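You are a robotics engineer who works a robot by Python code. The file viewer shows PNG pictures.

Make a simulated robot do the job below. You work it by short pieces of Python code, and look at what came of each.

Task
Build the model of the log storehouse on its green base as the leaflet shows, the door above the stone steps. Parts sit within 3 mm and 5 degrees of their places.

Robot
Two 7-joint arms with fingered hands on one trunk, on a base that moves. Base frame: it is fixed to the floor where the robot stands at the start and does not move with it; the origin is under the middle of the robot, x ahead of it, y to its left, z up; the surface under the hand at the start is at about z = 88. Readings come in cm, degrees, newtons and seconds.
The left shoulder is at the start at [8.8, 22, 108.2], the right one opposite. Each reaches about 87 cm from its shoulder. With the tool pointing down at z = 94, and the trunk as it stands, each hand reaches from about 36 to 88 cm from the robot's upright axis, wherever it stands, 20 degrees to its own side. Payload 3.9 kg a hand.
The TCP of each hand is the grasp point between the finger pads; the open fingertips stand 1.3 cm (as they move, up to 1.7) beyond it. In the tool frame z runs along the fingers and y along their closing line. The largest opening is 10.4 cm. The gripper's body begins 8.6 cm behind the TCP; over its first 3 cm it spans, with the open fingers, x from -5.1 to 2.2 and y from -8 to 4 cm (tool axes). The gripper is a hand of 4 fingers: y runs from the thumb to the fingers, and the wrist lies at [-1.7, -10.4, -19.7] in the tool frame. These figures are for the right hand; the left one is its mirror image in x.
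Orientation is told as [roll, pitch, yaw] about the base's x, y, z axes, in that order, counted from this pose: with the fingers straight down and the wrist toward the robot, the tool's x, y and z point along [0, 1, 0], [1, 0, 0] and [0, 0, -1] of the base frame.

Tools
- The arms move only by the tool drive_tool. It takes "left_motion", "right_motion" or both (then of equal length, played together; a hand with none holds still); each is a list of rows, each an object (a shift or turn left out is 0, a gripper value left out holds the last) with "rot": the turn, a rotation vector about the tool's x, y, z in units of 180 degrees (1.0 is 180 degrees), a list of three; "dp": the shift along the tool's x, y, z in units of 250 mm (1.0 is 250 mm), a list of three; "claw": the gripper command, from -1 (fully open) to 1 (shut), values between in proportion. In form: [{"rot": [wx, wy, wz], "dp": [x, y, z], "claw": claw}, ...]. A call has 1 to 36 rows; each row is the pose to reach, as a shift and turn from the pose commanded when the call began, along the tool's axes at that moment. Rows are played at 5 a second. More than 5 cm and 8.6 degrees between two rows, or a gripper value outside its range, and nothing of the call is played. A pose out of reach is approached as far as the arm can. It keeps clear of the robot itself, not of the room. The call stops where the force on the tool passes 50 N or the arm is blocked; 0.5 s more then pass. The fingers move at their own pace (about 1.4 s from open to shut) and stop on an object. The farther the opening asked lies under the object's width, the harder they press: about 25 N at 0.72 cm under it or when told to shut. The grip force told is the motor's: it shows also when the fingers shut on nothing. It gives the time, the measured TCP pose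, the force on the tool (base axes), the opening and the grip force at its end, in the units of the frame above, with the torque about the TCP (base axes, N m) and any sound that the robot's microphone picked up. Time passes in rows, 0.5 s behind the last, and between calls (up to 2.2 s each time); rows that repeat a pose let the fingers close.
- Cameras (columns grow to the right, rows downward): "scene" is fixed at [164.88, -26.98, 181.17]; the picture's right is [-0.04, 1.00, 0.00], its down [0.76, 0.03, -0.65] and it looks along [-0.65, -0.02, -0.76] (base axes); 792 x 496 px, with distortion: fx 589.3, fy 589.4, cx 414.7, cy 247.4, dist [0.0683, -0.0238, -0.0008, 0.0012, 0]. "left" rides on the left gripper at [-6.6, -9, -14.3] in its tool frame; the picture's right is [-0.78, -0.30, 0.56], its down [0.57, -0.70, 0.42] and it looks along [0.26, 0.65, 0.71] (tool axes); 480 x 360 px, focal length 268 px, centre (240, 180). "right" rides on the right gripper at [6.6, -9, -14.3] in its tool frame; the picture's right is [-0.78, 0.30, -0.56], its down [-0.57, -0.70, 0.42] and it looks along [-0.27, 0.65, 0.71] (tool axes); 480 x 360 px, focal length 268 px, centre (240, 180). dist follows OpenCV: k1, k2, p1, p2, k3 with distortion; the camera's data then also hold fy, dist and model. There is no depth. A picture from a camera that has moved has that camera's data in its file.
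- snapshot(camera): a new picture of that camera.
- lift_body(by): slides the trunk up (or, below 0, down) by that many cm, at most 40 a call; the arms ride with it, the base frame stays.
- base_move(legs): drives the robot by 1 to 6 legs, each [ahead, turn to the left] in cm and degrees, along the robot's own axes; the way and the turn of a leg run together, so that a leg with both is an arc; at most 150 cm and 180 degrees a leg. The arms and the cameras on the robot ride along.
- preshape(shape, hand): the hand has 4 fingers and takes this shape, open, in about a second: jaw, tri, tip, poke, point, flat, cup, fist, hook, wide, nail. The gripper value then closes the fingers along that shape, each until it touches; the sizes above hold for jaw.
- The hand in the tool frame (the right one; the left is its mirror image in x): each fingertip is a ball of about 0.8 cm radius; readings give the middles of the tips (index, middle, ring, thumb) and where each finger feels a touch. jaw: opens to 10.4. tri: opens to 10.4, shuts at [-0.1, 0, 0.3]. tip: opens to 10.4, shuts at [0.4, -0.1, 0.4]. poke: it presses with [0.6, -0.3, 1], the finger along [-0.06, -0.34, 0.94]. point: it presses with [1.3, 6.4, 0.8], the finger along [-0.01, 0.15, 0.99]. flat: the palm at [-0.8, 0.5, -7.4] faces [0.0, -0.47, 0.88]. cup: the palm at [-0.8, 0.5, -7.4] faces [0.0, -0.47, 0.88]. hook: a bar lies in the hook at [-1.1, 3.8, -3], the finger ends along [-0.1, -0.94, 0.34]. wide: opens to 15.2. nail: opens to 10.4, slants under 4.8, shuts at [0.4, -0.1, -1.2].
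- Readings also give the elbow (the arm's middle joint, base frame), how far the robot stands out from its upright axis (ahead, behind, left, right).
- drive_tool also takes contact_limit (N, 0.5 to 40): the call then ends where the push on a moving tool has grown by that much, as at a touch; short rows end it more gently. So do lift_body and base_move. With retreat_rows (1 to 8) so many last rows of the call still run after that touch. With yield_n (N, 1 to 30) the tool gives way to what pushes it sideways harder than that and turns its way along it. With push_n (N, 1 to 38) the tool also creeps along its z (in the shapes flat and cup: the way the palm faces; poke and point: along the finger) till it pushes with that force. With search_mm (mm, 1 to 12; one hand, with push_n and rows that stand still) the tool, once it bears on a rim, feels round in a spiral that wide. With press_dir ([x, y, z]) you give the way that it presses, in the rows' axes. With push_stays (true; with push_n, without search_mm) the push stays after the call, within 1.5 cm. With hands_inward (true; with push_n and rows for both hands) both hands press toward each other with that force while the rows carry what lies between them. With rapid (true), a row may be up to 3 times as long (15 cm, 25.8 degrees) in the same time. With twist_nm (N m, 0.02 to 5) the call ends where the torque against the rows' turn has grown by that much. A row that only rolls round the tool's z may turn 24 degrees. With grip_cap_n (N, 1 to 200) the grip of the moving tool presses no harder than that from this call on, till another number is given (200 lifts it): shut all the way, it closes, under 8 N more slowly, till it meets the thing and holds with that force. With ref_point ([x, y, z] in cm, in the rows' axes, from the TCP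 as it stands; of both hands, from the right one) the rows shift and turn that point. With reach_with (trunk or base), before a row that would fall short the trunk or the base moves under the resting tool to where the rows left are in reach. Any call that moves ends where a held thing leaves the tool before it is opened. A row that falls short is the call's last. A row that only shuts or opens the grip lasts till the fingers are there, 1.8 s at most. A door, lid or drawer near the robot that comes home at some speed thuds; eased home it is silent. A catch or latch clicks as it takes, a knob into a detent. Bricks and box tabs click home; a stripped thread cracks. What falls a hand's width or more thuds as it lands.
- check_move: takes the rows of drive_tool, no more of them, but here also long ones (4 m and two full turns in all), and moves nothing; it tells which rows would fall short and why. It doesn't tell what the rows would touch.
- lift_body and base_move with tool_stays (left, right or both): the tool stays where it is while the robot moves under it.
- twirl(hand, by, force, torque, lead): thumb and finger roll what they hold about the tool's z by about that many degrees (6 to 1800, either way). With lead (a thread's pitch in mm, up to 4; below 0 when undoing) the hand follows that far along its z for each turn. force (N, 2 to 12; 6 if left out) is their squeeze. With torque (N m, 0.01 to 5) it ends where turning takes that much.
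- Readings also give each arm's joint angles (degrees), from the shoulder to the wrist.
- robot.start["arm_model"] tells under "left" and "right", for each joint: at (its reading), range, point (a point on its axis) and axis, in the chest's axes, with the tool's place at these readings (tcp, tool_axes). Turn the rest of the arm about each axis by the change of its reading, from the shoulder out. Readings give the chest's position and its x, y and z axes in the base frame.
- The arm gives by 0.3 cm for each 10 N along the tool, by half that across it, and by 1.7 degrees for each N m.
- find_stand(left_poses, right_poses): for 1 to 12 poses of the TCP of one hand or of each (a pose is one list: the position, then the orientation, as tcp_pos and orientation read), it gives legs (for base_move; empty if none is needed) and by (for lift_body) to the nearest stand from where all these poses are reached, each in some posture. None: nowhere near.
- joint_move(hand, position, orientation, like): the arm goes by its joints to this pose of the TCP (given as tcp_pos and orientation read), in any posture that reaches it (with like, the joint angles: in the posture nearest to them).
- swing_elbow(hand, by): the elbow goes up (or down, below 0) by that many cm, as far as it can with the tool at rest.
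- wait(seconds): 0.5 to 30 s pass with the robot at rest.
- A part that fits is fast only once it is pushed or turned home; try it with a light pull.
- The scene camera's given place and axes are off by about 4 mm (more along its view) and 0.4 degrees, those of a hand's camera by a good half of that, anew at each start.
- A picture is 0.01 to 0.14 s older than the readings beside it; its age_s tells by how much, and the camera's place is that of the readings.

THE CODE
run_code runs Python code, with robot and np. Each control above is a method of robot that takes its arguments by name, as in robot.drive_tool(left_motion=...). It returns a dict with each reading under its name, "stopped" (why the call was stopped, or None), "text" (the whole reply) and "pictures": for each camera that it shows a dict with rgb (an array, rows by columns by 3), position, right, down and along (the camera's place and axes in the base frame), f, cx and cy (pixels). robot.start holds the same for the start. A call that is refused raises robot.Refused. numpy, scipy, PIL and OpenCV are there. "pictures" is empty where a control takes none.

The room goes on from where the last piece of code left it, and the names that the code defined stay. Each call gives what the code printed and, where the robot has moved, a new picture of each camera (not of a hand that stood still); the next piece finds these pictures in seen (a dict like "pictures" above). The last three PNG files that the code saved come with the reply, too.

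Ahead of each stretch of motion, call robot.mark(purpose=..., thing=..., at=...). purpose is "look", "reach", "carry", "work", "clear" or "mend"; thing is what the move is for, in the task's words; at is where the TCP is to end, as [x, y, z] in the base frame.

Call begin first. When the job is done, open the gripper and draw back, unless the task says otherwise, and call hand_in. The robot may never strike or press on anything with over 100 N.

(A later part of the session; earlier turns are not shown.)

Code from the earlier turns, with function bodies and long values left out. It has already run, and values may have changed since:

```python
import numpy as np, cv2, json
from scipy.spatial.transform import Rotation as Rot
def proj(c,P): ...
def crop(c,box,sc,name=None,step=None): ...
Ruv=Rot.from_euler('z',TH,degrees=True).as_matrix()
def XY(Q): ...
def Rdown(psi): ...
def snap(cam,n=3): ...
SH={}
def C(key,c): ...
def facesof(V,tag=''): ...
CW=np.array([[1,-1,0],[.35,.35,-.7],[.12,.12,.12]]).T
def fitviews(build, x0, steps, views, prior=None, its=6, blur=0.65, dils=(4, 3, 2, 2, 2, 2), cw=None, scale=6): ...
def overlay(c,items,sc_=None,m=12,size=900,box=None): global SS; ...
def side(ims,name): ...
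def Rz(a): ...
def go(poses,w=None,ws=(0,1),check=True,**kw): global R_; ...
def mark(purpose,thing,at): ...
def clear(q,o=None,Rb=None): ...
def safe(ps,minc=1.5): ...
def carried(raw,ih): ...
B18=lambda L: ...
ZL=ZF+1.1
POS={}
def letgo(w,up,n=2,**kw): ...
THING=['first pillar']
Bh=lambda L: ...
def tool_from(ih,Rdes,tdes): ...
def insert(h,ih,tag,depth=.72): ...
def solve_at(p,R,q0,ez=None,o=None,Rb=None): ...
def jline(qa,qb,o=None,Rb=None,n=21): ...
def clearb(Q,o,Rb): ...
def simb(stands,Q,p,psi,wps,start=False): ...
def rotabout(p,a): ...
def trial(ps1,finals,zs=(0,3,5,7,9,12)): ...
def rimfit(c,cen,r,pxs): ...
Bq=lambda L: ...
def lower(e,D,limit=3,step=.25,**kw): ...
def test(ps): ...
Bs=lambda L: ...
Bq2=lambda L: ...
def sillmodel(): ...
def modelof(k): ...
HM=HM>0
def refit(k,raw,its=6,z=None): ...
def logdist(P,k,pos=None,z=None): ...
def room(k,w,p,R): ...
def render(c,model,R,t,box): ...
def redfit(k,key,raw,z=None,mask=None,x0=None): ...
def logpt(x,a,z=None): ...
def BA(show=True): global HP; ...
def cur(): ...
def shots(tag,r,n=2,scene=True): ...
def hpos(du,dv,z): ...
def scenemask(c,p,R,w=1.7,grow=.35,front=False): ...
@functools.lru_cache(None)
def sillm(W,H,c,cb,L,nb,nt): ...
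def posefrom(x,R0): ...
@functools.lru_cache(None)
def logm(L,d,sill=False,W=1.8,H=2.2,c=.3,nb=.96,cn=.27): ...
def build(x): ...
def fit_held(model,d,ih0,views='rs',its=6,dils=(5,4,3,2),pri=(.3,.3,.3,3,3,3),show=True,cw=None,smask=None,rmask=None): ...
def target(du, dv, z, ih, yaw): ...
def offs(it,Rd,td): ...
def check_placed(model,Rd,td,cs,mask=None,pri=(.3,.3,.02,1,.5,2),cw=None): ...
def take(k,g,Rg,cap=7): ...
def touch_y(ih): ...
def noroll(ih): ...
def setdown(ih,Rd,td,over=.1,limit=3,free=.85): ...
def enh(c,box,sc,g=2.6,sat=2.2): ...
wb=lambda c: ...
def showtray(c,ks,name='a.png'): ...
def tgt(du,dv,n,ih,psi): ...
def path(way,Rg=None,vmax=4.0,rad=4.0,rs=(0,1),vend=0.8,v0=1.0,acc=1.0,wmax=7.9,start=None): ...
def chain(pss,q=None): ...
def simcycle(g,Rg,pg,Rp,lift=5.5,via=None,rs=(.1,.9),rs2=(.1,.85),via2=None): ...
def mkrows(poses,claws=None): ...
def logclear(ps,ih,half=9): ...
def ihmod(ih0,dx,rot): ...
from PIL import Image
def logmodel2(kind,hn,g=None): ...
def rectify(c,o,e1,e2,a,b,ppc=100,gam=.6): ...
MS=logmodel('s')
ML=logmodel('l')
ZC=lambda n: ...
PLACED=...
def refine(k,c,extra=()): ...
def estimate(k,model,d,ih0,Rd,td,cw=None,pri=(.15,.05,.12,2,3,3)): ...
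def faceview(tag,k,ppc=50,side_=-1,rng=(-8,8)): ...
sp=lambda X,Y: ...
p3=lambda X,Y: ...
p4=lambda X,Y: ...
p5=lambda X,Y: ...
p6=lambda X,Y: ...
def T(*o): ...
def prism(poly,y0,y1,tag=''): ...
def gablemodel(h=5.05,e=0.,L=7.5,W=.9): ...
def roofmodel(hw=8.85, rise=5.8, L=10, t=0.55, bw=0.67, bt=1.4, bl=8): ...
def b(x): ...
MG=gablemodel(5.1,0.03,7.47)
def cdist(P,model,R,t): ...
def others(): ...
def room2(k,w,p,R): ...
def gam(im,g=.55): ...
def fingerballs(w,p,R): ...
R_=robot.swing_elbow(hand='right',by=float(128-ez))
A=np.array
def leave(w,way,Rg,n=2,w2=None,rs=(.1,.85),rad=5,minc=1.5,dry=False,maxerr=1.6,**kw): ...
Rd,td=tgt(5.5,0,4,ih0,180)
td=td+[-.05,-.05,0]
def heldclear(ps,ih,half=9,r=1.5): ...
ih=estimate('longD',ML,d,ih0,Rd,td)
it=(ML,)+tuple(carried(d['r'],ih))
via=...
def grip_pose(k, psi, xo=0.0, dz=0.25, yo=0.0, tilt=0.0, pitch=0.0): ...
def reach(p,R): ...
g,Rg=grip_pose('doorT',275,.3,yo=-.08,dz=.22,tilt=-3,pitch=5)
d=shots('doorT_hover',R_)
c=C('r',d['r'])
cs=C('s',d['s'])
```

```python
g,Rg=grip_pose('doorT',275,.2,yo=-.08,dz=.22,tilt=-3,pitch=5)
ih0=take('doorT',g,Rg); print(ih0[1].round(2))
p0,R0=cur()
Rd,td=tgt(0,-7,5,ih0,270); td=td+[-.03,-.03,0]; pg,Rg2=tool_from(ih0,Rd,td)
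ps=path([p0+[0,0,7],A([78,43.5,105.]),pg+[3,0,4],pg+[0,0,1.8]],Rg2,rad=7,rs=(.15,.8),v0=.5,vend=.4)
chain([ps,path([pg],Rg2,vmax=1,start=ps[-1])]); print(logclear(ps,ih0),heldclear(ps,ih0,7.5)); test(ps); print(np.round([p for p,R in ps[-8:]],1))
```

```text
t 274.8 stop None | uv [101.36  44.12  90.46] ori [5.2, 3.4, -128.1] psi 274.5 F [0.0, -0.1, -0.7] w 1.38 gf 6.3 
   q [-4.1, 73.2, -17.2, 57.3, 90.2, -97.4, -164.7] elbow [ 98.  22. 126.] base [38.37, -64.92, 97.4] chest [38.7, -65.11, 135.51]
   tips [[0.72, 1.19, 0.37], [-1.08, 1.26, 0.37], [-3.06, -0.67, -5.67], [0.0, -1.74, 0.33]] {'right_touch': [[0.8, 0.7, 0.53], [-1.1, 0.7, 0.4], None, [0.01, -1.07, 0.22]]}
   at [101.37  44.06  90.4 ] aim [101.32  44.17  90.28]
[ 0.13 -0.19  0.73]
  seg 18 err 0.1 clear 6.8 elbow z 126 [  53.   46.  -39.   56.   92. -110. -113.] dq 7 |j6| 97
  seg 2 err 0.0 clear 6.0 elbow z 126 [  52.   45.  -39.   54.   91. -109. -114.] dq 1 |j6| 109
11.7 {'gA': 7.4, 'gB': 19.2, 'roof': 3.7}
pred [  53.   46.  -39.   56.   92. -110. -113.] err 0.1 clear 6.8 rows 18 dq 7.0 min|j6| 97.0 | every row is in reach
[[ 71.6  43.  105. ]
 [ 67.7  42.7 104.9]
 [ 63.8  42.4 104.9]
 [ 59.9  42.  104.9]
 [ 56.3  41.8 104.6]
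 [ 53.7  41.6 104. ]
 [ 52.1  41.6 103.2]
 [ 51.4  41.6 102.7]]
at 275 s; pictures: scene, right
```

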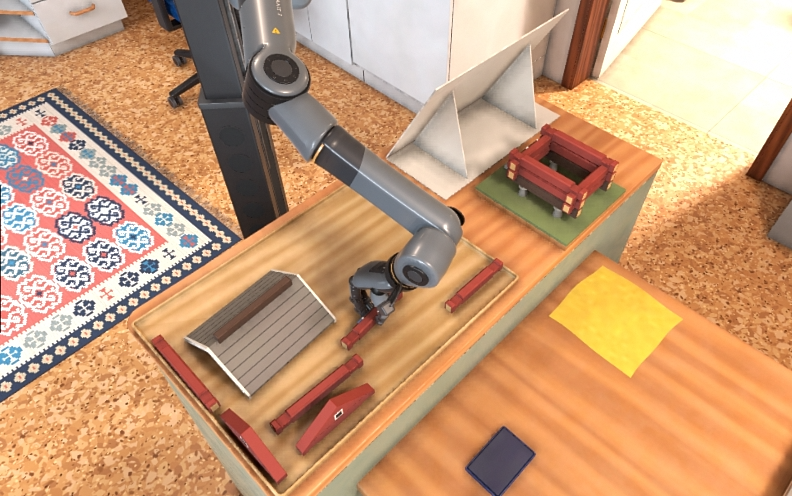

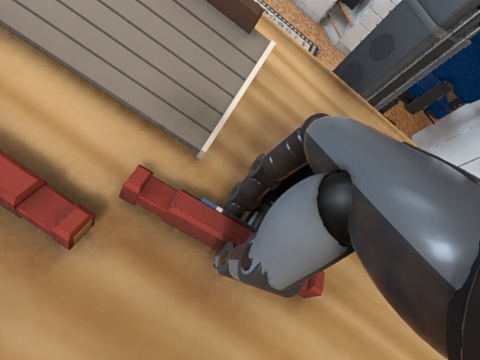

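```python
ps=path([p0+[0,0,7],A([78,43.5,105.]),pg+[3,0,4.2],pg+[0,0,2.2]],Rg2,rad=7,rs=(.15,.8),v0=.5,vend=.4)
mark('carry',THING[0],pg)
r=go(safe(ps)); assert r['stopped'] is None
d=shots('doorT_h',R_); ih=estimate('doorT',MS,d,ih0,Rd,td)
ihj,itj=fit_held(MS,d,ih0,pri=(.15,.05,.12,2,2,2),cw=CW,show=False); offs(itj,Rd,td)
```

```text
pred q [  53.   47.  -39.   57.   92. -111. -112.] err 0.1 clear 7.1 rows 18 max dq 7.0
t 278.8 stop None | uv [ 51.21  41.69 102.87] ori [5.4, 3.2, -131.9] psi 270.7 F [1.1, 0.7, -1.9] w 1.16 gf 7.0 
   q [56.4, 49.0, -47.3, 55.4, 99.1, -107.4, -113.3] elbow [ 74.  27. 128.] base [38.37, -64.93, 97.4] chest [38.6, -65.23, 135.46]
   tips [[0.79, 1.28, 0.37], [-1.08, 1.26, 0.37], [-3.01, -0.35, -6.43], [-0.05, -1.73, 0.33]] {'right_touch': [[0.83, 0.68, 0.49], [-1.1, 0.73, 0.38], None, [0.03, -1.06, 0.41]]} torque [0.0, -0.02, 0.01]
fit change (tool axes) [-0.1  -0.03  0.19 -0.95 -0.58 -0.91] rms 2.2 in tool [ 0.03 -0.22  0.92]
fit change (tool axes) [-0.05 -0.05  0.18  1.34  1.12 -0.22] rms 2.1 in tool [ 0.08 -0.24  0.9 ]
fit change (tool axes) [-0.18 -0.01  0.09 -1.08 -1.92  1.42] rms 2.2 in tool [-0.05 -0.2   0.82]
diff [2.3 1.7 0.7] scene [-1.1 -1.9  1.4] -> rot [0.9 0.3 1. ] t [ 0.03 -0.21  0.8 ]
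part - place: shift [-0.23  0.19  2.03] turn about u,v,z [ 1.  -0.3 -0.8]
fit change (tool axes) [-0.04 -0.02  0.23  1.03  0.23  0.36] rms 2.1 in tool [ 0.09 -0.21  0.96]
part - place: shift [-0.15  0.2   1.87] turn about u,v,z [ 1.  -0.3 -0.2]
at 279 s; pictures: scene, right, a.png
```

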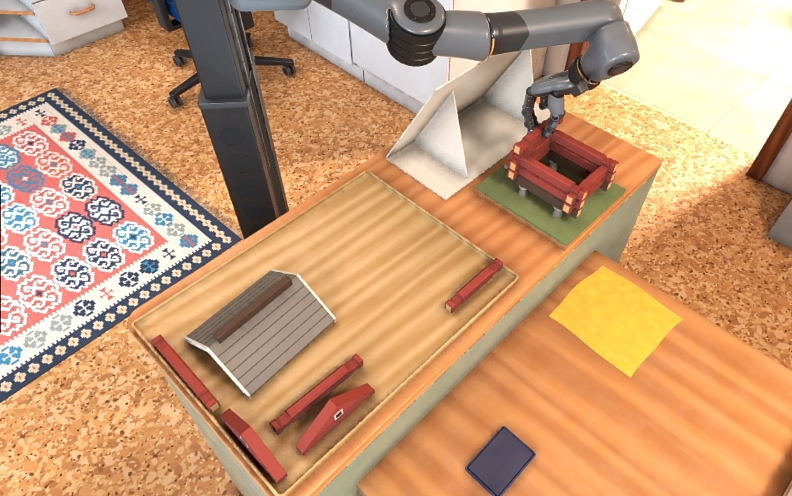

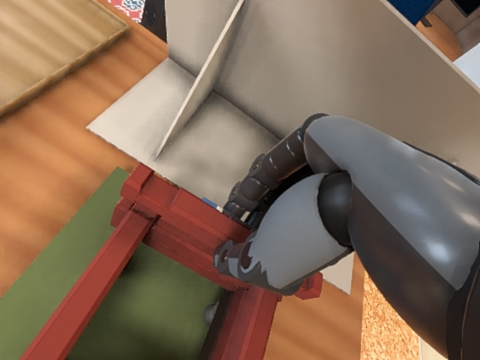

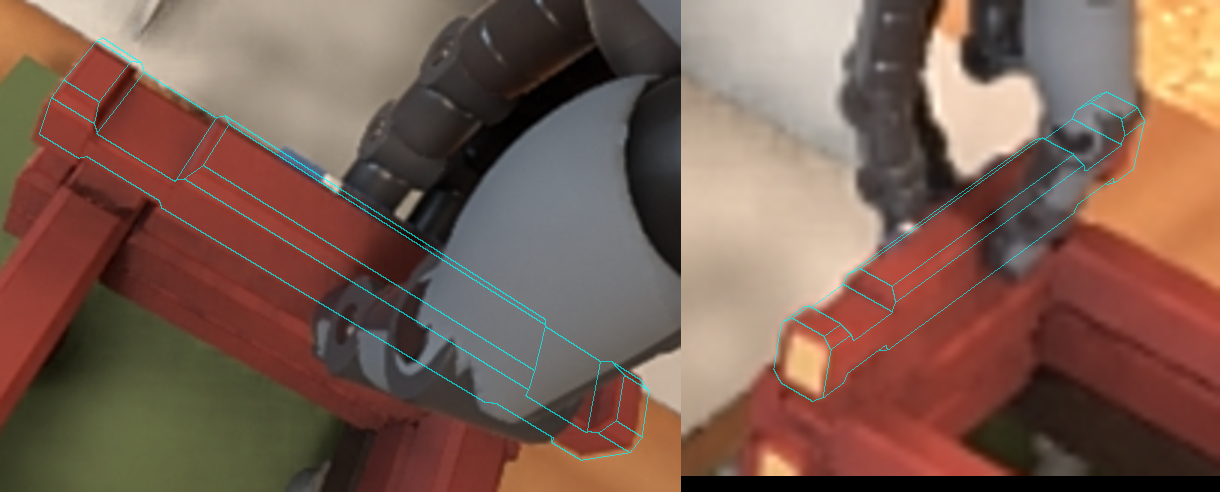

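```python
ih=(ihj[0],np.array([.07,-.21,.85]))
setdown(ih,Rd,td,free=1.2)
d=shots('doorT_d',R_); it=(MS,)+tuple(carried(d['r'],ih)); offs(it,Rd,td)
side([overlay(C('r',d['r']),[it],size=800),overlay(C('s',d['s']),[it],size=600)],'a.png')
g,Rg=grip_pose('shortA',90,1.5,yo=-.05,dz=.25); print(room2('shortA',2.8,g,Rg))
for via,rs in [([A([60,47,105.5]),A([74,55,104.])],(.05,.6)),([A([56,48,105.5]),A([68,57,104.5])],(.05,.55)),([A([57,46,105.5]),A([66,54,104.5])],(.05,.5))]:
    simcycle(g,Rg,hpos(1.5,7,ZC(5)+.65),Rdown(90),lift=4,via=via+[g+[0,0,9]],rs=rs,via2=[A([72,55,105.])])
    try: leave(2.8,[4]+via+[g+[0,0,9],g+[0,0,4]],Rg,rs=rs,rad=5,dry=True)
    except Exception as e: print(e)
```

```text
pred q [  56.   47.  -48.   51.   98. -106. -116.] err 0.0 clear 7.5 rows 9 max dq 1.0
t 281.0 stop None | uv [ 51.56  41.42 100.92] ori [4.8, 2.0, -131.7] psi 270.9 F [0.9, 1.1, 1.3] w 1.17 gf 7.4 
   q [55.1, 47.7, -47.2, 53.3, 98.7, -106.2, -115.5] elbow [ 73.  27. 127.] base [38.37, -64.92, 97.4] chest [38.61, -65.25, 135.46]
   tips [[0.72, 1.18, 0.37], [-1.08, 1.26, 0.37], [-3.01, -0.35, -6.43], [0.1, -1.79, 0.31]] {'right_touch': [[0.82, 0.66, 0.43], [-1.14, 0.71, 0.43], None, [0.17, -1.09, 0.34]]} torque [-0.02, -0.02, -0.03]
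tool - aim [ 0.12 -0.21 -0.04] [-0.2  0.3 -0. ]
part - place: shift [ 0.12 -0.21 -0.04] turn about u,v,z [-0.2  0.3 -0. ]
{}
  seg 31 err 0.0 clear 7.9 elbow z 139 [-13. 101. -44.  97.  21. -25. 115.] dq 19 |j6| 24
  seg 3 err 0.0 clear 17.2 elbow z 134 [-10.  92. -45.  91.  18. -27. 111.] dq 3 |j6| 25
  seg 14 err 0.0 clear 6.4 elbow z 126 [ 37.  63. -47.  83.  35. -70.  82.] dq 8 |j6| 25
  seg 2 err 0.0 clear 5.4 elbow z 125 [ 36.  62. -48.  81.  34. -68.  83.] dq 1 |j6| 68
pred [-13. 101. -44.  97.  21. -25. 115.] err 0.0 clear 7.4 rows 33 dq 19.0 min|j6| 24.0 | every row is in reach
  seg 32 err 0.0 clear 7.9 elbow z 139 [-13. 101. -43.  97.  22. -25. 114.] dq 15 |j6| 24
  seg 3 err 0.0 clear 17.2 elbow z 134 [-10.  92. -44.  91.  19. -27. 111.] dq 3 |j6| 25
  seg 14 err 0.0 clear 6.4 elbow z 126 [ 37.  63. -46.  83.  35. -70.  82.] dq 8 |j6| 25
  seg 2 err 0.0 clear 5.4 elbow z 125 [ 36.  62. -47.  81.  33. -68.  83.] dq 1 |j6| 68
pred [-13. 101. -43.  97.  22. -25. 114.] err 0.0 clear 7.4 rows 34 dq 15.0 min|j6| 24.0 | every row is in reach
  seg 32 err 0.0 clear 6.6 elbow z 138 [-15. 100. -41.  97.  22. -26. 113.] dq 16 |j6| 24
  seg 3 err 0.0 clear 17.2 elbow z 134 [-12.  91. -42.  91.  19. -27. 110.] dq 3 |j6| 26
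  seg 14 err 0.0 clear 6.3 elbow z 126 [ 36.  63. -45.  83.  34. -70.  82.] dq 8 |j6| 26
  seg 2 err 0.0 clear 5.3 elbow z 125 [ 36.  61. -46.  81.  33. -69.  82.] dq 1 |j6| 69
pred [-15. 100. -41.  97.  22. -26. 113.] err 0.0 clear 6.6 rows 34 dq 16.0 min|j6| 24.0 | every row is in reach
at 281 s; pictures: scene, right, a.png
```

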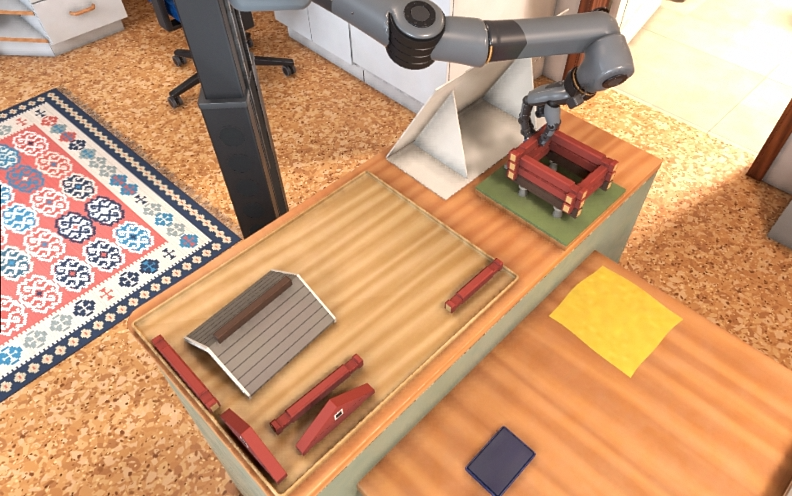

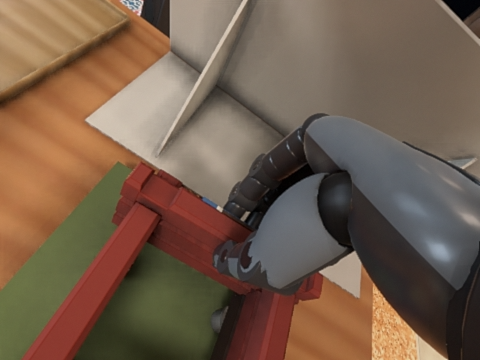

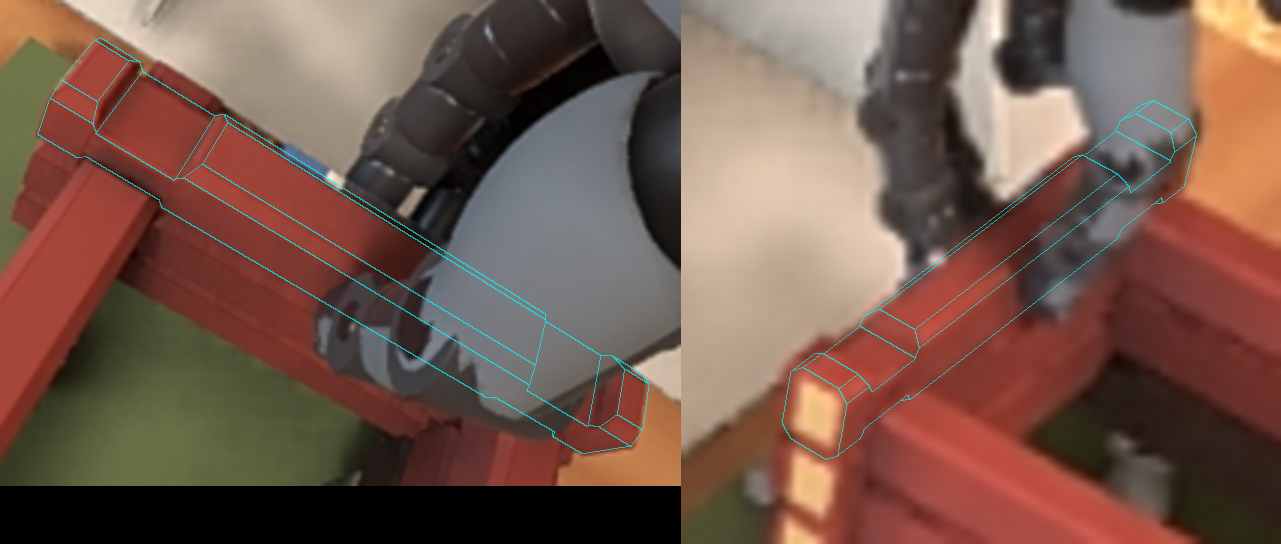

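```python
PLACED.append((MS,Rd,np.r_[td[:2],ZC(5)]))
g,Rg=grip_pose('shortA',90,.5,yo=-.05,dz=.25)
THING[0]='plain short log'; mark('reach',THING[0],g)
leave(2.8,[4,A([58,47.5,105.5]),A([71,56,104.]),g+[0,0,9],g+[0,0,4]],Rg,rs=(.05,.58),rad=5)
d=shots('shortA_hover',R_); c=C('r',d['r']); cs=C('s',d['s']); refine('shortA',c)
side([overlay(c,[(modelof(k),Rz(POS[k][2]),np.r_[POS[k][:2],ZL]) for k in ['shortA']],size=800),overlay(cs,PLACED[-1:],size=700)],'a.png')
```

```text
pred [-13.  99. -41.  97.  23. -28. 111.] err 0.0 clear 7.4 rows 33
t 289.1 stop None | uv [83.27 52.83 94.26] ori [-0.1, 0.0, 47.6] psi 90.2 F [-0.4, -0.5, -0.7] w 2.59 gf 0.0 
   q [-10.2, 100.3, -45.0, 97.3, 22.3, -26.6, 113.5] elbow [100.  22. 138.] base [38.37, -64.92, 97.4] chest [38.61, -65.25, 135.51]
   tips [[0.92, 2.2, 0.4], [-1.04, 2.13, 0.37], [-2.95, -0.65, -5.35], [0.0, -2.22, 0.34]] {}
shortA moved by [-0.06 -0.1   0.4 ] rms 2.1
at 289 s; pictures: scene, right, a.png
```

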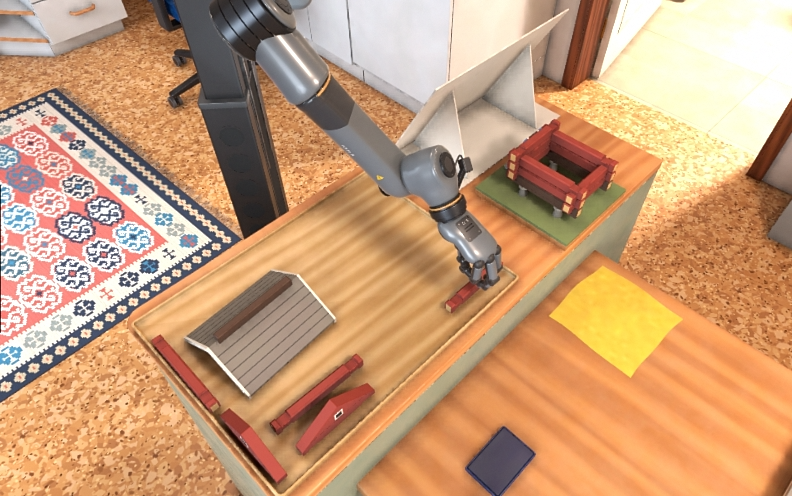

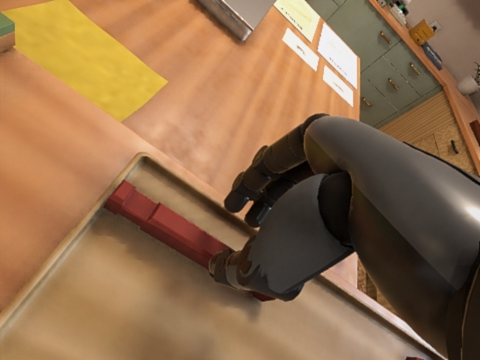

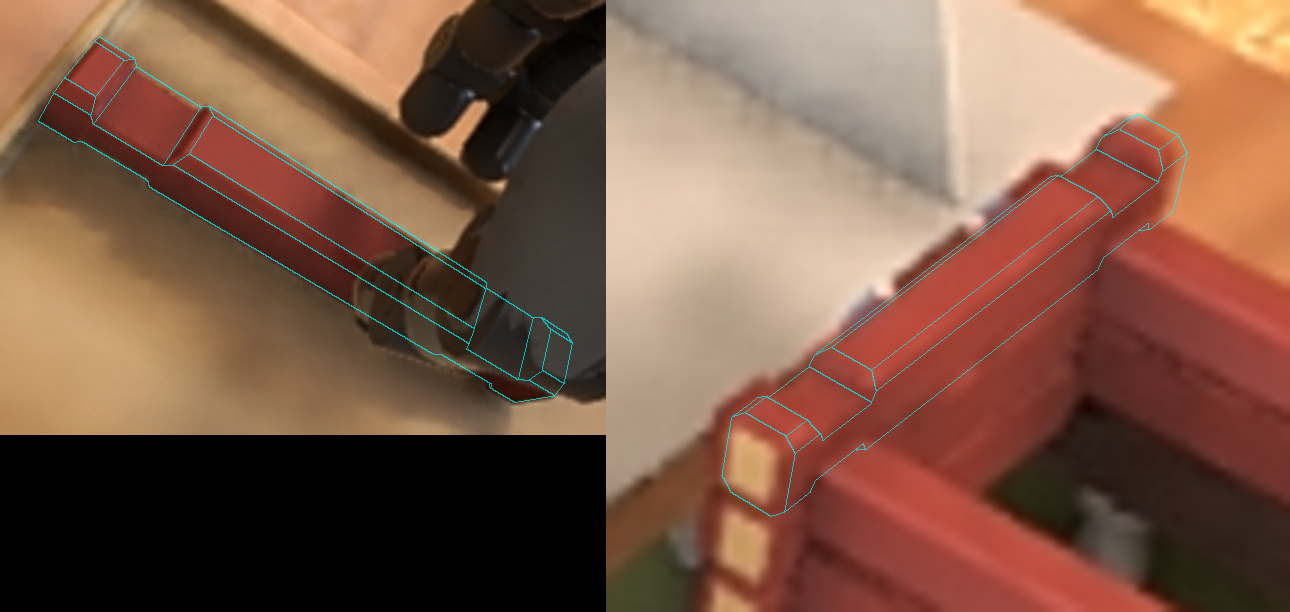

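```python
def endface(c,P,nrm,e1,ppc=40):
    # centre of the pale end grain near P, in the plane through P spanned by e1 and z
    im=np.asarray(rectify0(c,P,e1,[0,0,1],(-1.2,1.2),(-1.25,1.25),ppc)).astype(float); G=im[...,1]-.25*im[...,2]
    hi=np.percentile(G[30:70,30:66],85); lo=np.percentile(G,20); m=G>(hi+lo)/2
    n,lab=cv2.connectedComponents(m.astype(np.uint8)); m=lab==lab[lab.shape[0]//2,lab.shape[1]//2]; ys,xs=np.nonzero(m)
    return np.array([(xs.mean())/ppc-1.2,1.25-(ys.mean())/ppc]).round(2),round(len(xs)/ppc**2,2),im
def rectify0(c,o,e1,e2,a,b,ppc):
    AA,BB=np.meshgrid(np.arange(a[0],a[1],1/ppc),np.arange(b[1],b[0],-1/ppc)); P=np.asarray(o)+AA[...,None]*np.asarray(e1)+BB[...,None]*np.asarray(e2)
    q=proj(c,P@Ruv.T).astype(np.float32); return cv2.remap(np.asarray(c['rgb']).astype(np.uint8),q[...,0],q[...,1],cv2.INTER_CUBIC)
def ends(c,ns):
    ims=[]
    for n in ns:
        for s in(-1,1):
            if n%2: P=hpos(7.5,7*s,ZC(n)); r=endface(c,P,None,[0,1,0]); nm='front' if s<0 else 'back'; ax='dv'
            else: P=hpos(5.5*s,9,ZC(n)); r=endface(c,P,None,[1,0,0]); nm='left' if s<0 else 'right'; ax='du'
            print(n,nm,ax+',dz',r[0],'area',r[1]); ims.append(Image.fromarray(r[2].astype(np.uint8)))
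    return ims
cs=C('s',dict(snap('scene',5))); side(ends(cs,range(6)),'a.png')
```

```text
0 left du,dz [ 0.04 -0.06] area 1.85
0 right du,dz [-0.05 -0.09] area 1.96
1 front dv,dz [0.02 0.05] area 2.14
1 back dv,dz [-0.03 -0.03] area 2.11
2 left du,dz [-0.36 -0.02] area 3.2
2 right du,dz [-0.2  -0.11] area 2.37
3 front dv,dz [-0.01  0.03] area 2.02
3 back dv,dz [0.01 0.09] area 2.09
4 left du,dz [-0.32  0.06] area 3.54
4 right du,dz [0.21 0.23] area 1.99
5 front dv,dz [-0.2  -0.05] area 2.04
5 back dv,dz [-0.04 -0.29] area 1.89
at 289 s; pictures: a.png
```

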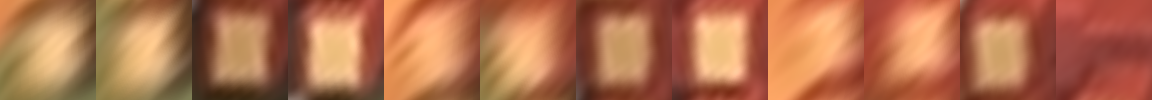

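```python
g,Rg=grip_pose('shortA',90,.5,yo=-.05,dz=.25)
ih0=take('shortA',g,Rg); print(ih0[1].round(2))
p0,R0=cur()
Rd,td=tgt(0,7,5,ih0,90); td=td+[-.02,0,0]; pg,Rg2=tool_from(ih0,Rd,td)
ps=path([p0+[0,1,10],A([73,55.5,105.]),pg+[3,0,4],pg+[0,0,1.8]],Rg2,rad=6,rs=(.15,.8),v0=.5,vend=.4)
chain([ps,path([pg],Rg2,vmax=1,start=ps[-1])]); test(ps); print(np.round([p for p,R in ps],1))
```

```text
t 291.6 stop None | uv [83.31 52.81 90.28] ori [-0.1, 0.0, 47.6] psi 90.2 F [0.5, -0.5, -0.9] w 1.3 gf 7.0 
   q [-8.5, 91.7, -45.7, 91.6, 18.8, -27.8, 111.0] elbow [100.  22. 134.] base [38.37, -64.92, 97.4] chest [38.62, -65.25, 135.51]
   tips [[0.86, 1.29, 0.48], [-1.18, 1.5, 0.43], [-3.02, -0.64, -5.76], [-0.05, -1.58, 0.27]] {'right_touch': [[0.78, 0.8, 0.48], [-1.11, 0.94, 0.42], None, [-0.01, -0.94, 0.22]]}
   at [83.29 52.78 90.29] aim [83.28 52.79 90.31]
[ 0.51 -0.03  0.59]
  seg 14 err 0.0 clear 6.3 elbow z 126 [ 38.  61. -47.  81.  35. -70.  82.] dq 9 |j6| 26
  seg 2 err 0.0 clear 5.3 elbow z 125 [ 38.  60. -48.  79.  33. -69.  83.] dq 1 |j6| 69
pred [ 38.  61. -47.  81.  35. -70.  82.] err 0.0 clear 6.3 rows 14 dq 9.0 min|j6| 26.0 | every row is in reach
[[ 83.3  52.9  91.2]
 [ 83.3  53.1  93.1]
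 [ 83.2  53.4  95.9]
 [ 82.   53.8  99.3]
 [ 79.3  54.4 102. ]
 [ 75.8  55.  103.6]
 [ 72.1  55.4 104.5]
 [ 68.3  55.6 104.9]
 [ 64.4  55.7 104.9]
 [ 60.5  55.8 104.8]
 [ 56.9  55.8 104.5]
 [ 54.3  55.9 103.9]
 [ 52.7  55.9 103. ]
 [ 52.   55.9 102.5]]
at 292 s; pictures: scene, right
```

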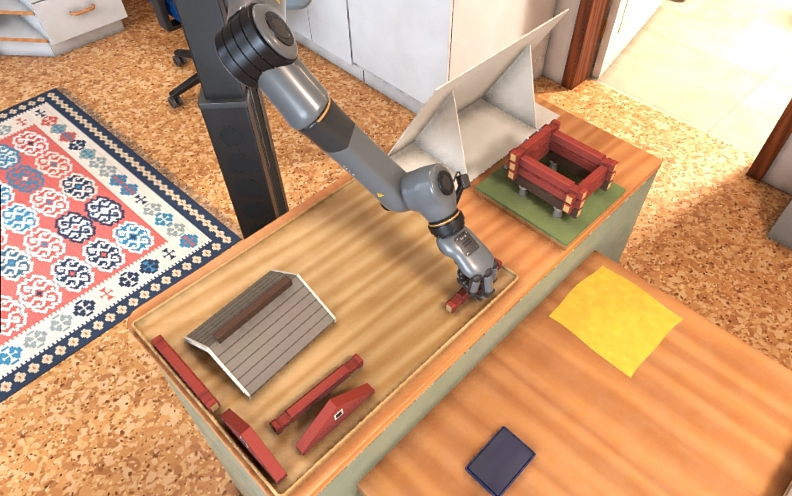

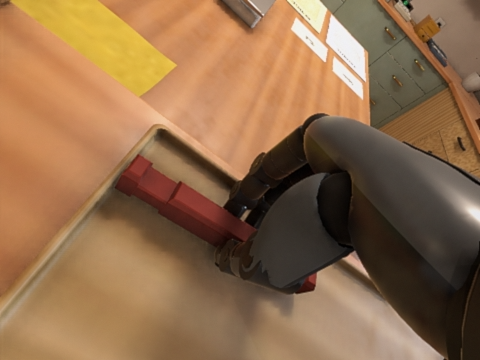

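```python
mark('carry',THING[0],pg)
r=go(safe(ps,2)); assert r['stopped'] is None; print('clear',clear(R_['right_joint angles']))
d=shots('shortA_h',R_); ih=estimate('shortA',MS,d,ih0,Rd,td)
ihj,itj=fit_held(MS,d,ih0,pri=(.15,.05,.12,2,2,2),cw=CW,show=False); offs(itj,Rd,td)
def endcheck(c,it,L=7.5):
    a=it[1][:,0]*np.sign(it[1][0,0]); r=endface(c,it[2]+a*L,None,[0,1,0]); print('  end face seen off the estimate by dv,dz',r[0],'area',r[1])
endcheck(C('s',d['s']),itj); endcheck(C('s',d['s']),(MS,)+tuple(carried(d['r'],ih)))
```

```text
pred q [ 38.  61. -47.  81.  35. -70.  82.] err 0.0 clear 6.3 rows 14 max dq 9.0
t 295.0 stop None | uv [ 52.06  56.07 102.75] ori [-0.2, 0.0, 47.6] psi 90.2 F [0.2, -0.5, -0.7] w 1.36 gf 7.1 
   q [38.7, 62.5, -48.5, 81.3, 35.4, -69.8, 82.5] elbow [ 83.  28. 126.] base [38.37, -64.92, 97.4] chest [38.54, -65.0, 135.49]
   tips [[0.86, 1.29, 0.48], [-1.07, 1.39, 0.37], [-2.99, -0.55, -6.38], [0.0, -1.58, 0.29]] {'right_touch': [[0.8, 0.85, 0.42], [-1.1, 0.8, 0.37], None, [-0.01, -1.05, 0.26]]} torque [0.0, -0.04, 0.02]
clear 6.634672184629961
fit change (tool axes) [-0.03  0.22  0.47 -2.38  1.01 -2.63] rms 2.1 in tool [0.49 0.19 1.06]
fit change (tool axes) [-0.07 -0.03  0.11  2.02 -4.29  1.25] rms 2.3 in tool [ 0.44 -0.07  0.7 ]
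fit change (tool axes) [0.27 0.04 0.16 0.48 2.01 2.01] rms 2.5 in tool [0.78 0.01 0.75]
diff [ 4.4 -5.3  3.9] scene [0.5 2.  2. ] -> rot [ 1.8 -2.4  3.1] t [ 0.57 -0.07  0.66]
part - place: shift [-0.01  0.14  1.88] turn about u,v,z [-1.7 -2.4 -2.9]
fit change (tool axes) [-0.06  0.01  0.18  2.67 -2.54  0.13] rms 2.3 in tool [ 0.45 -0.03  0.78]
part - place: shift [0.11 0.19 1.76] turn about u,v,z [-2.6 -2.6  0.1]
  end face seen off the estimate by dv,dz [ 0.05 -0.06] area 2.19
  end face seen off the estimate by dv,dz [ 0.43 -0.29] area 2.35
at 295 s; pictures: scene, right, a.png
```

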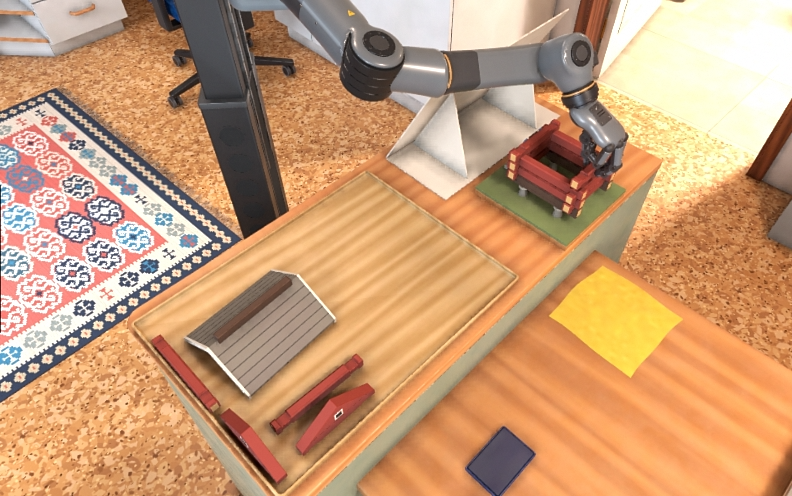

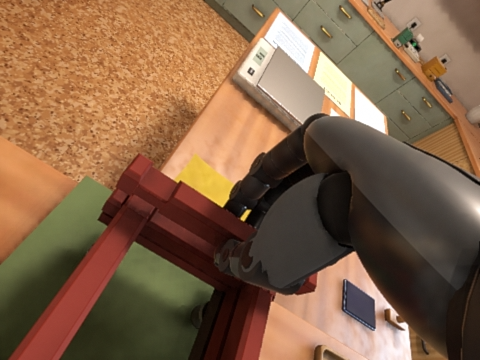

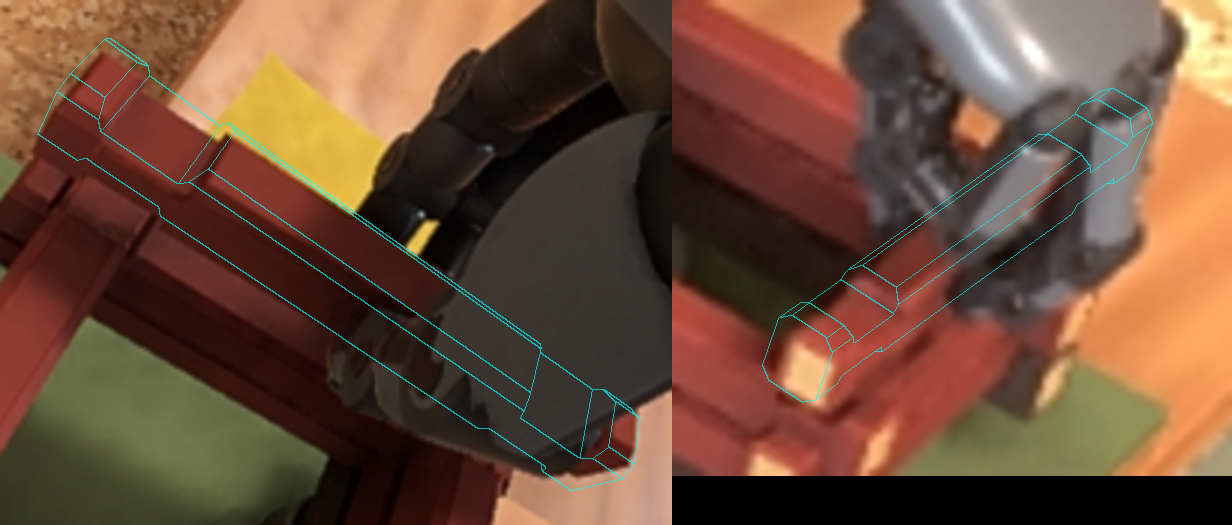

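```python
ih=noroll((ihj[0],np.array([.45,-.04,.72])))
setdown(ih,Rd,td,free=1.2)
d=shots('shortA_d',R_); it=(MS,)+tuple(carried(d['r'],ih)); offs(it,Rd,td); endcheck(C('s',d['s']),(MS,Rd,td))
side([overlay(C('r',d['r']),[it],size=800),overlay(C('s',d['s']),[it],size=600)],'a.png')
```

```text
pred q [ 36.  62. -48.  81.  34. -66.  85.] err 0.0 clear 5.5 rows 9 max dq 1.0
t 297.3 stop None | uv [ 51.99  55.85 100.74] ori [2.5, 0.0, 47.4] psi 90.0 F [-0.8, 0.6, 0.1] w 1.37 gf 7.2 
   q [36.2, 61.8, -48.1, 81.0, 33.8, -66.1, 84.7] elbow [ 84.  27. 126.] base [38.37, -64.93, 97.4] chest [38.52, -65.03, 135.49]
   tips [[0.86, 1.29, 0.48], [-1.11, 1.36, 0.3], [-2.99, -0.55, -6.38], [0.0, -1.58, 0.29]] {'right_touch': [[0.84, 0.74, 0.41], [-1.13, 0.79, 0.38], None, [-0.03, -0.98, 0.38]]} torque [0.0, 0.0, 0.01]
tool - aim [ 0.02 -0.05 -0.1 ] [0. 0. 0.]
part - place: shift [ 0.02 -0.05 -0.1 ] turn about u,v,z [0. 0. 0.]
  end face seen off the estimate by dv,dz [-0.05  0.1 ] area 2.13
at 297 s; pictures: scene, right, a.png
```

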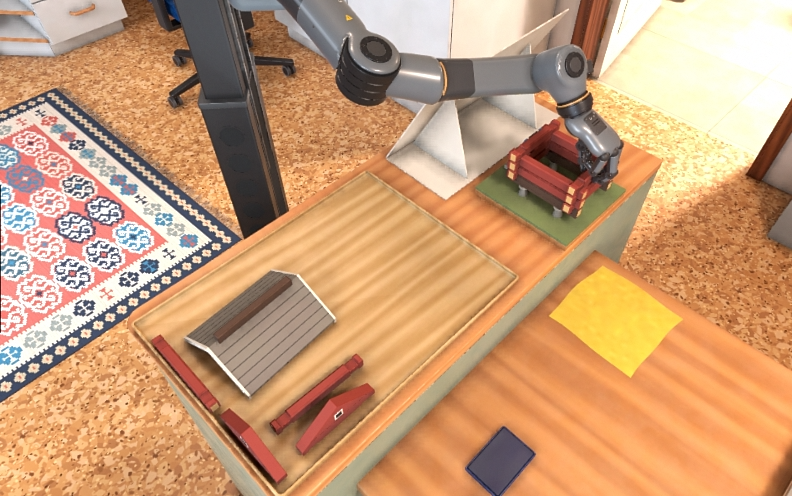

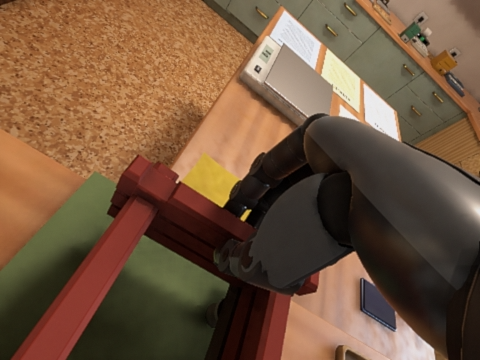

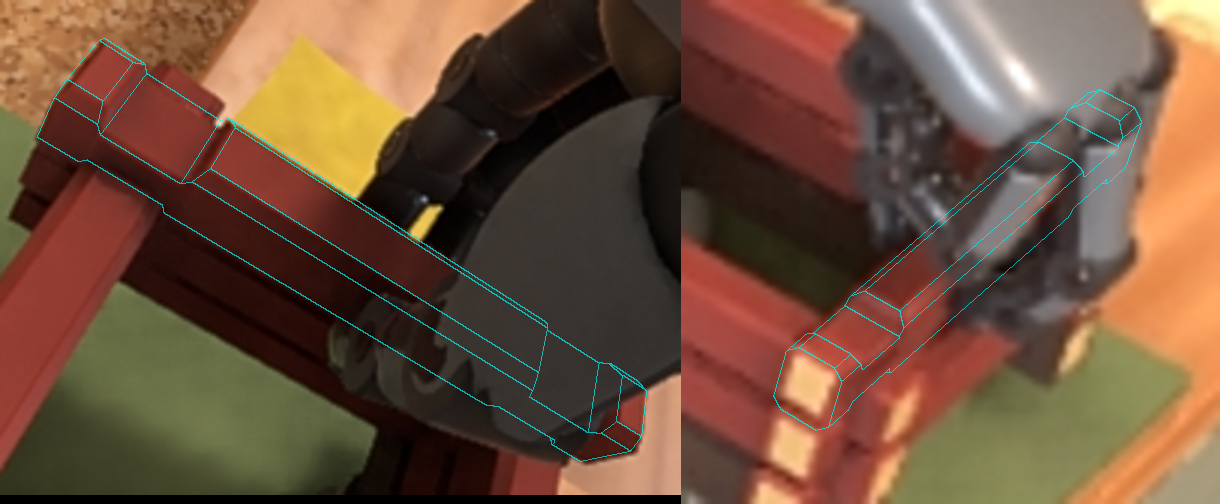

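```python
PLACED.append((MS,Rd,np.r_[td[:2],ZC(5)]))
cC=C('r',SH['shortC_hover']['r']); cD=C('r',SH['shortC_lift']['r']); csn=C('s',d['s'])
x,sd,rms=fitviews(lambda x:[(MG,Rz(x[2]),np.r_[x[:2],ZL])]*3,POS['gA'],[.05,.05,.4],[(csn,None),(cC,HM),(cD,HM)],its=6,dils=(4,3,2),cw=CW); print('gA',POS['gA'].round(2),x.round(2),rms); POS['gA']=x
x,sd,rms=fitviews(lambda x:[(ML,Rz(x[2]),np.r_[x[:2],ZL])]*2,POS['longE'],[.05,.05,.4],[(csn,None),(C('r',SH['shortC_grip']['r']),HM)],its=6,dils=(4,3,2),cw=CW); print('longE',POS['longE'].round(2),x.round(2),rms); POS['longE']=x
side([overlay(cC,[(MG,Rz(POS['gA'][2]),np.r_[POS['gA'][:2],ZL])],size=700),overlay(csn,[(MG,Rz(POS['gA'][2]),np.r_[POS['gA'][:2],ZL]),(ML,Rz(x[2]),np.r_[x[:2],ZL])],size=700)],'a.png')
for tilt in(0,8,12,15):
    print(tilt,[(xo,room2('longE',2.35,*grip_pose('longE',90,xo,dz=.25,yo=.1,tilt=tilt)).get('gA')) for xo in(-6.6,-3.4,-2.5,0,2.5,3.2,6.5)])
```

```text
gA [118.66  54.23  -0.32] [118.64  54.2   -0.95] 2.3368180706165975
longE [117.97  48.76  -0.51] [117.99  48.76  -0.7 ] 2.2142191317036564
0 [(-6.6, 0.1), (-3.4, -0.97), (-2.5, -0.97), (0, -0.98), (2.5, -0.99), (3.2, -0.88), (6.5, 0.46)]
8 [(-6.6, 0.57), (-3.4, -0.52), (-2.5, -0.57), (0, -0.58), (2.5, -0.51), (3.2, -0.24), (6.5, 0.69)]
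12 [(-6.6, 0.71), (-3.4, -0.21), (-2.5, -0.34), (0, -0.35), (2.5, -0.18), (3.2, 0.09), (6.5, 0.82)]
15 [(-6.6, 0.79), (-3.4, 0.03), (-2.5, -0.15), (0, -0.16), (2.5, 0.06), (3.2, 0.33), (6.5, 0.94)]
at 297 s; pictures: a.png
```

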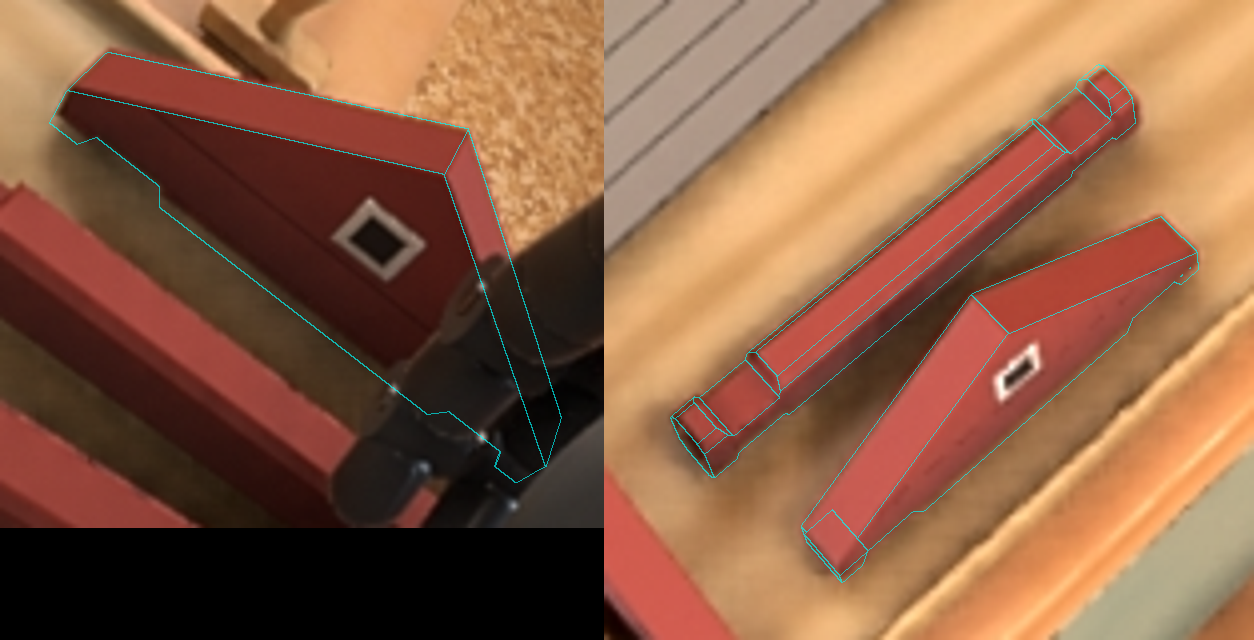

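```python
g,Rg=grip_pose('longE',90,-7.3,yo=0,dz=.05); print(g,room2('longE',2.5,g,Rg))
via=[A([75,56,106.]),A([104,50,101.])]
leave(2.8,[4]+via+[g+[0,0,7],g+[0,0,3.5]],Rg,rs=(.1,.8),rad=5,dry=True)
g2=A([118,46.9,90.3])
for du in(-5.5,5.5):
  for via2,rs2 in(([A([100,48,103.]),A([75,50,106.5])],(.15,.8)),([A([100,48,103.]),A([75,50,106.5])],(.1,.4))):
    simcycle(g2,Rg,hpos(du,0,ZC(6)+.65),Rdown(180),lift=4,via=via+[g2+[0,0,7]],rs=(.1,.8),via2=via2,rs2=rs2)
```

```text
[110.69448328  48.85303127  90.11      ] {'gA': 0.14}
pred [ 114.  144. -144.   71.  -45.   15.  139.] err 29.7 clear 5.5 rows 22 dq 31.0 min|j6| 0.0 | every row is in reach
  seg 21 err 32.6 clear 6.0 elbow z 137 [ 114.  144. -144.   65.  -31.   20.  121.] dq 29 |j6| 1
  seg 3 err 40.4 clear 33.0 elbow z 137 [ 116.  144. -144.   68.  -27.   17.  115.] dq 2 |j6| 17
  seg 24 err 38.7 clear 11.8 elbow z 141 [  89.   68. -136.   67.   10.   33.   89.] dq 7 |j6| 14
  seg 2 err 0.0 clear 11.5 elbow z 140 [  86.   66. -134.   66.   11.   32.   87.] dq 2 |j6| 32
  seg 21 err 32.6 clear 6.0 elbow z 137 [ 114.  144. -144.   65.  -31.   20.  121.] dq 29 |j6| 1
  seg 3 err 40.4 clear 33.0 elbow z 137 [ 116.  144. -144.   68.  -27.   17.  115.] dq 2 |j6| 17
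  seg 29 err 42.4 clear 11.8 elbow z 142 [  91.   67. -140.   68.   15.   33.   86.] dq 74 |j6| 17
  seg 2 err 0.0 clear 11.5 elbow z 141 [  88.   65. -138.   67.   16.   32.   84.] dq 2 |j6| 32
  seg 21 err 32.6 clear 6.0 elbow z 137 [ 114.  144. -144.   65.  -31.   20.  121.] dq 29 |j6| 1
  seg 3 err 40.4 clear 33.0 elbow z 137 [ 116.  144. -144.   68.  -27.   17.  115.] dq 2 |j6| 17
  seg 22 err 38.6 clear 12.1 elbow z 143 [  90.   84. -138.   79.    6.   34.   81.] dq 8 |j6| 16
  seg 2 err 0.0 clear 11.7 elbow z 142 [  87.   83. -136.   78.    9.   33.   78.] dq 2 |j6| 33
  seg 21 err 32.6 clear 6.0 elbow z 137 [ 114.  144. -144.   65.  -31.   20.  121.] dq 29 |j6| 1
  seg 3 err 40.4 clear 33.0 elbow z 137 [ 116.  144. -144.   68.  -27.   17.  115.] dq 2 |j6| 17
  seg 27 err 44.7 clear 12.1 elbow z 144 [  95.   83. -144.   80.   12.   33.   77.] dq 80 |j6| 17
  seg 2 err 0.0 clear 11.7 elbow z 143 [  90.   81. -142.   79.   14.   33.   74.] dq 2 |j6| 33
at 297 s; pictures: scene
```

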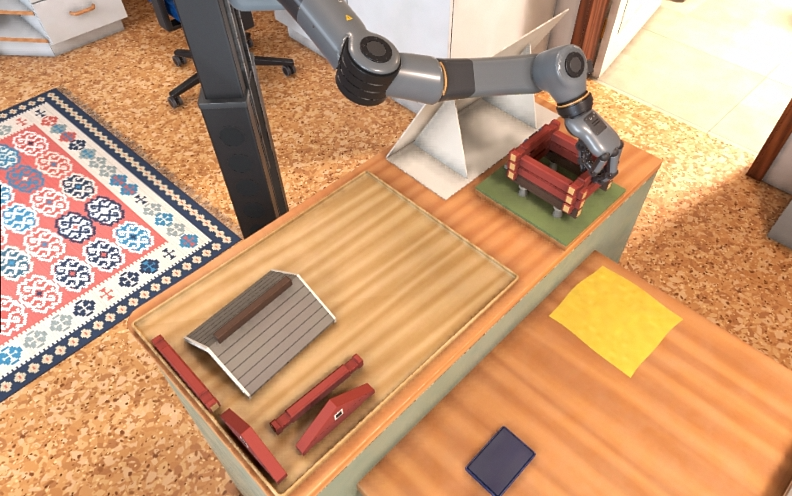

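```python
def roofmodel(hw=8.8,rise=5.8,L=10,t=.45,bw=.67,bt=1.35,bl=8,tw=.4,th=.15,td_=.25):
    # origin: the ridge of the grey slabs, x along the ridge
    sw=lambda poly,x0,x1,tag='':facesof([(x,y,z) for y,z in poly for x in(x0,x1)],tag)
    a=np.arctan2(rise,hw); ca,sa=np.cos(a),np.sin(a); out=[]
    def slab(s,up,dn): return [(0,up/ca),(s*(hw+up*sa),-rise+up*ca),(s*(hw-dn*sa),-rise-dn*ca),(0,-dn/ca)]
    for s in(1,-1):
        out+=[sw(slab(s,0,t),-L+tw,L-tw),sw(slab(s,th,t+td_),-L,-L+tw,'w'),sw(slab(s,th,t+td_),L-tw,L,'w')]
    return out+[sw([(-bw,-.6),(bw,-.6),(bw,bt),(-bw,bt)],-bl,bl,'b')]
RV={t:C('r',SH[t]['r']) for t in['pil3_hover','pil4_hover','doorT_hover','doorT_grip','shortC_hover','longD_hover','longC_hover']}
MRF=roofmodel(); ROOF=np.array([117.0,31.55,4.3,95.15]); itR=(MRF,Rz(ROOF[2]),ROOF[[0,1,3]])
side([overlay(RV['doorT_hover'],[itR],3,box=(0,0,280,200)),overlay(RV['pil3_hover'],[itR],3,box=(150,20,380,220))],'a.png')
side([overlay(csn,[itR],5,box=(175,260,345,405)),overlay(RV['shortC_hover'],[itR],3,box=(0,180,280,360))],'b.png')
side([gam(crop(RV['pil4_hover'],(130,170,300,330),4)),gam(crop(C('r',SH['pil4_grip']['r']),(130,170,330,360),4))],'c.png')
```

```text
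at 297 s; pictures: a.png, b.png, c.png
```

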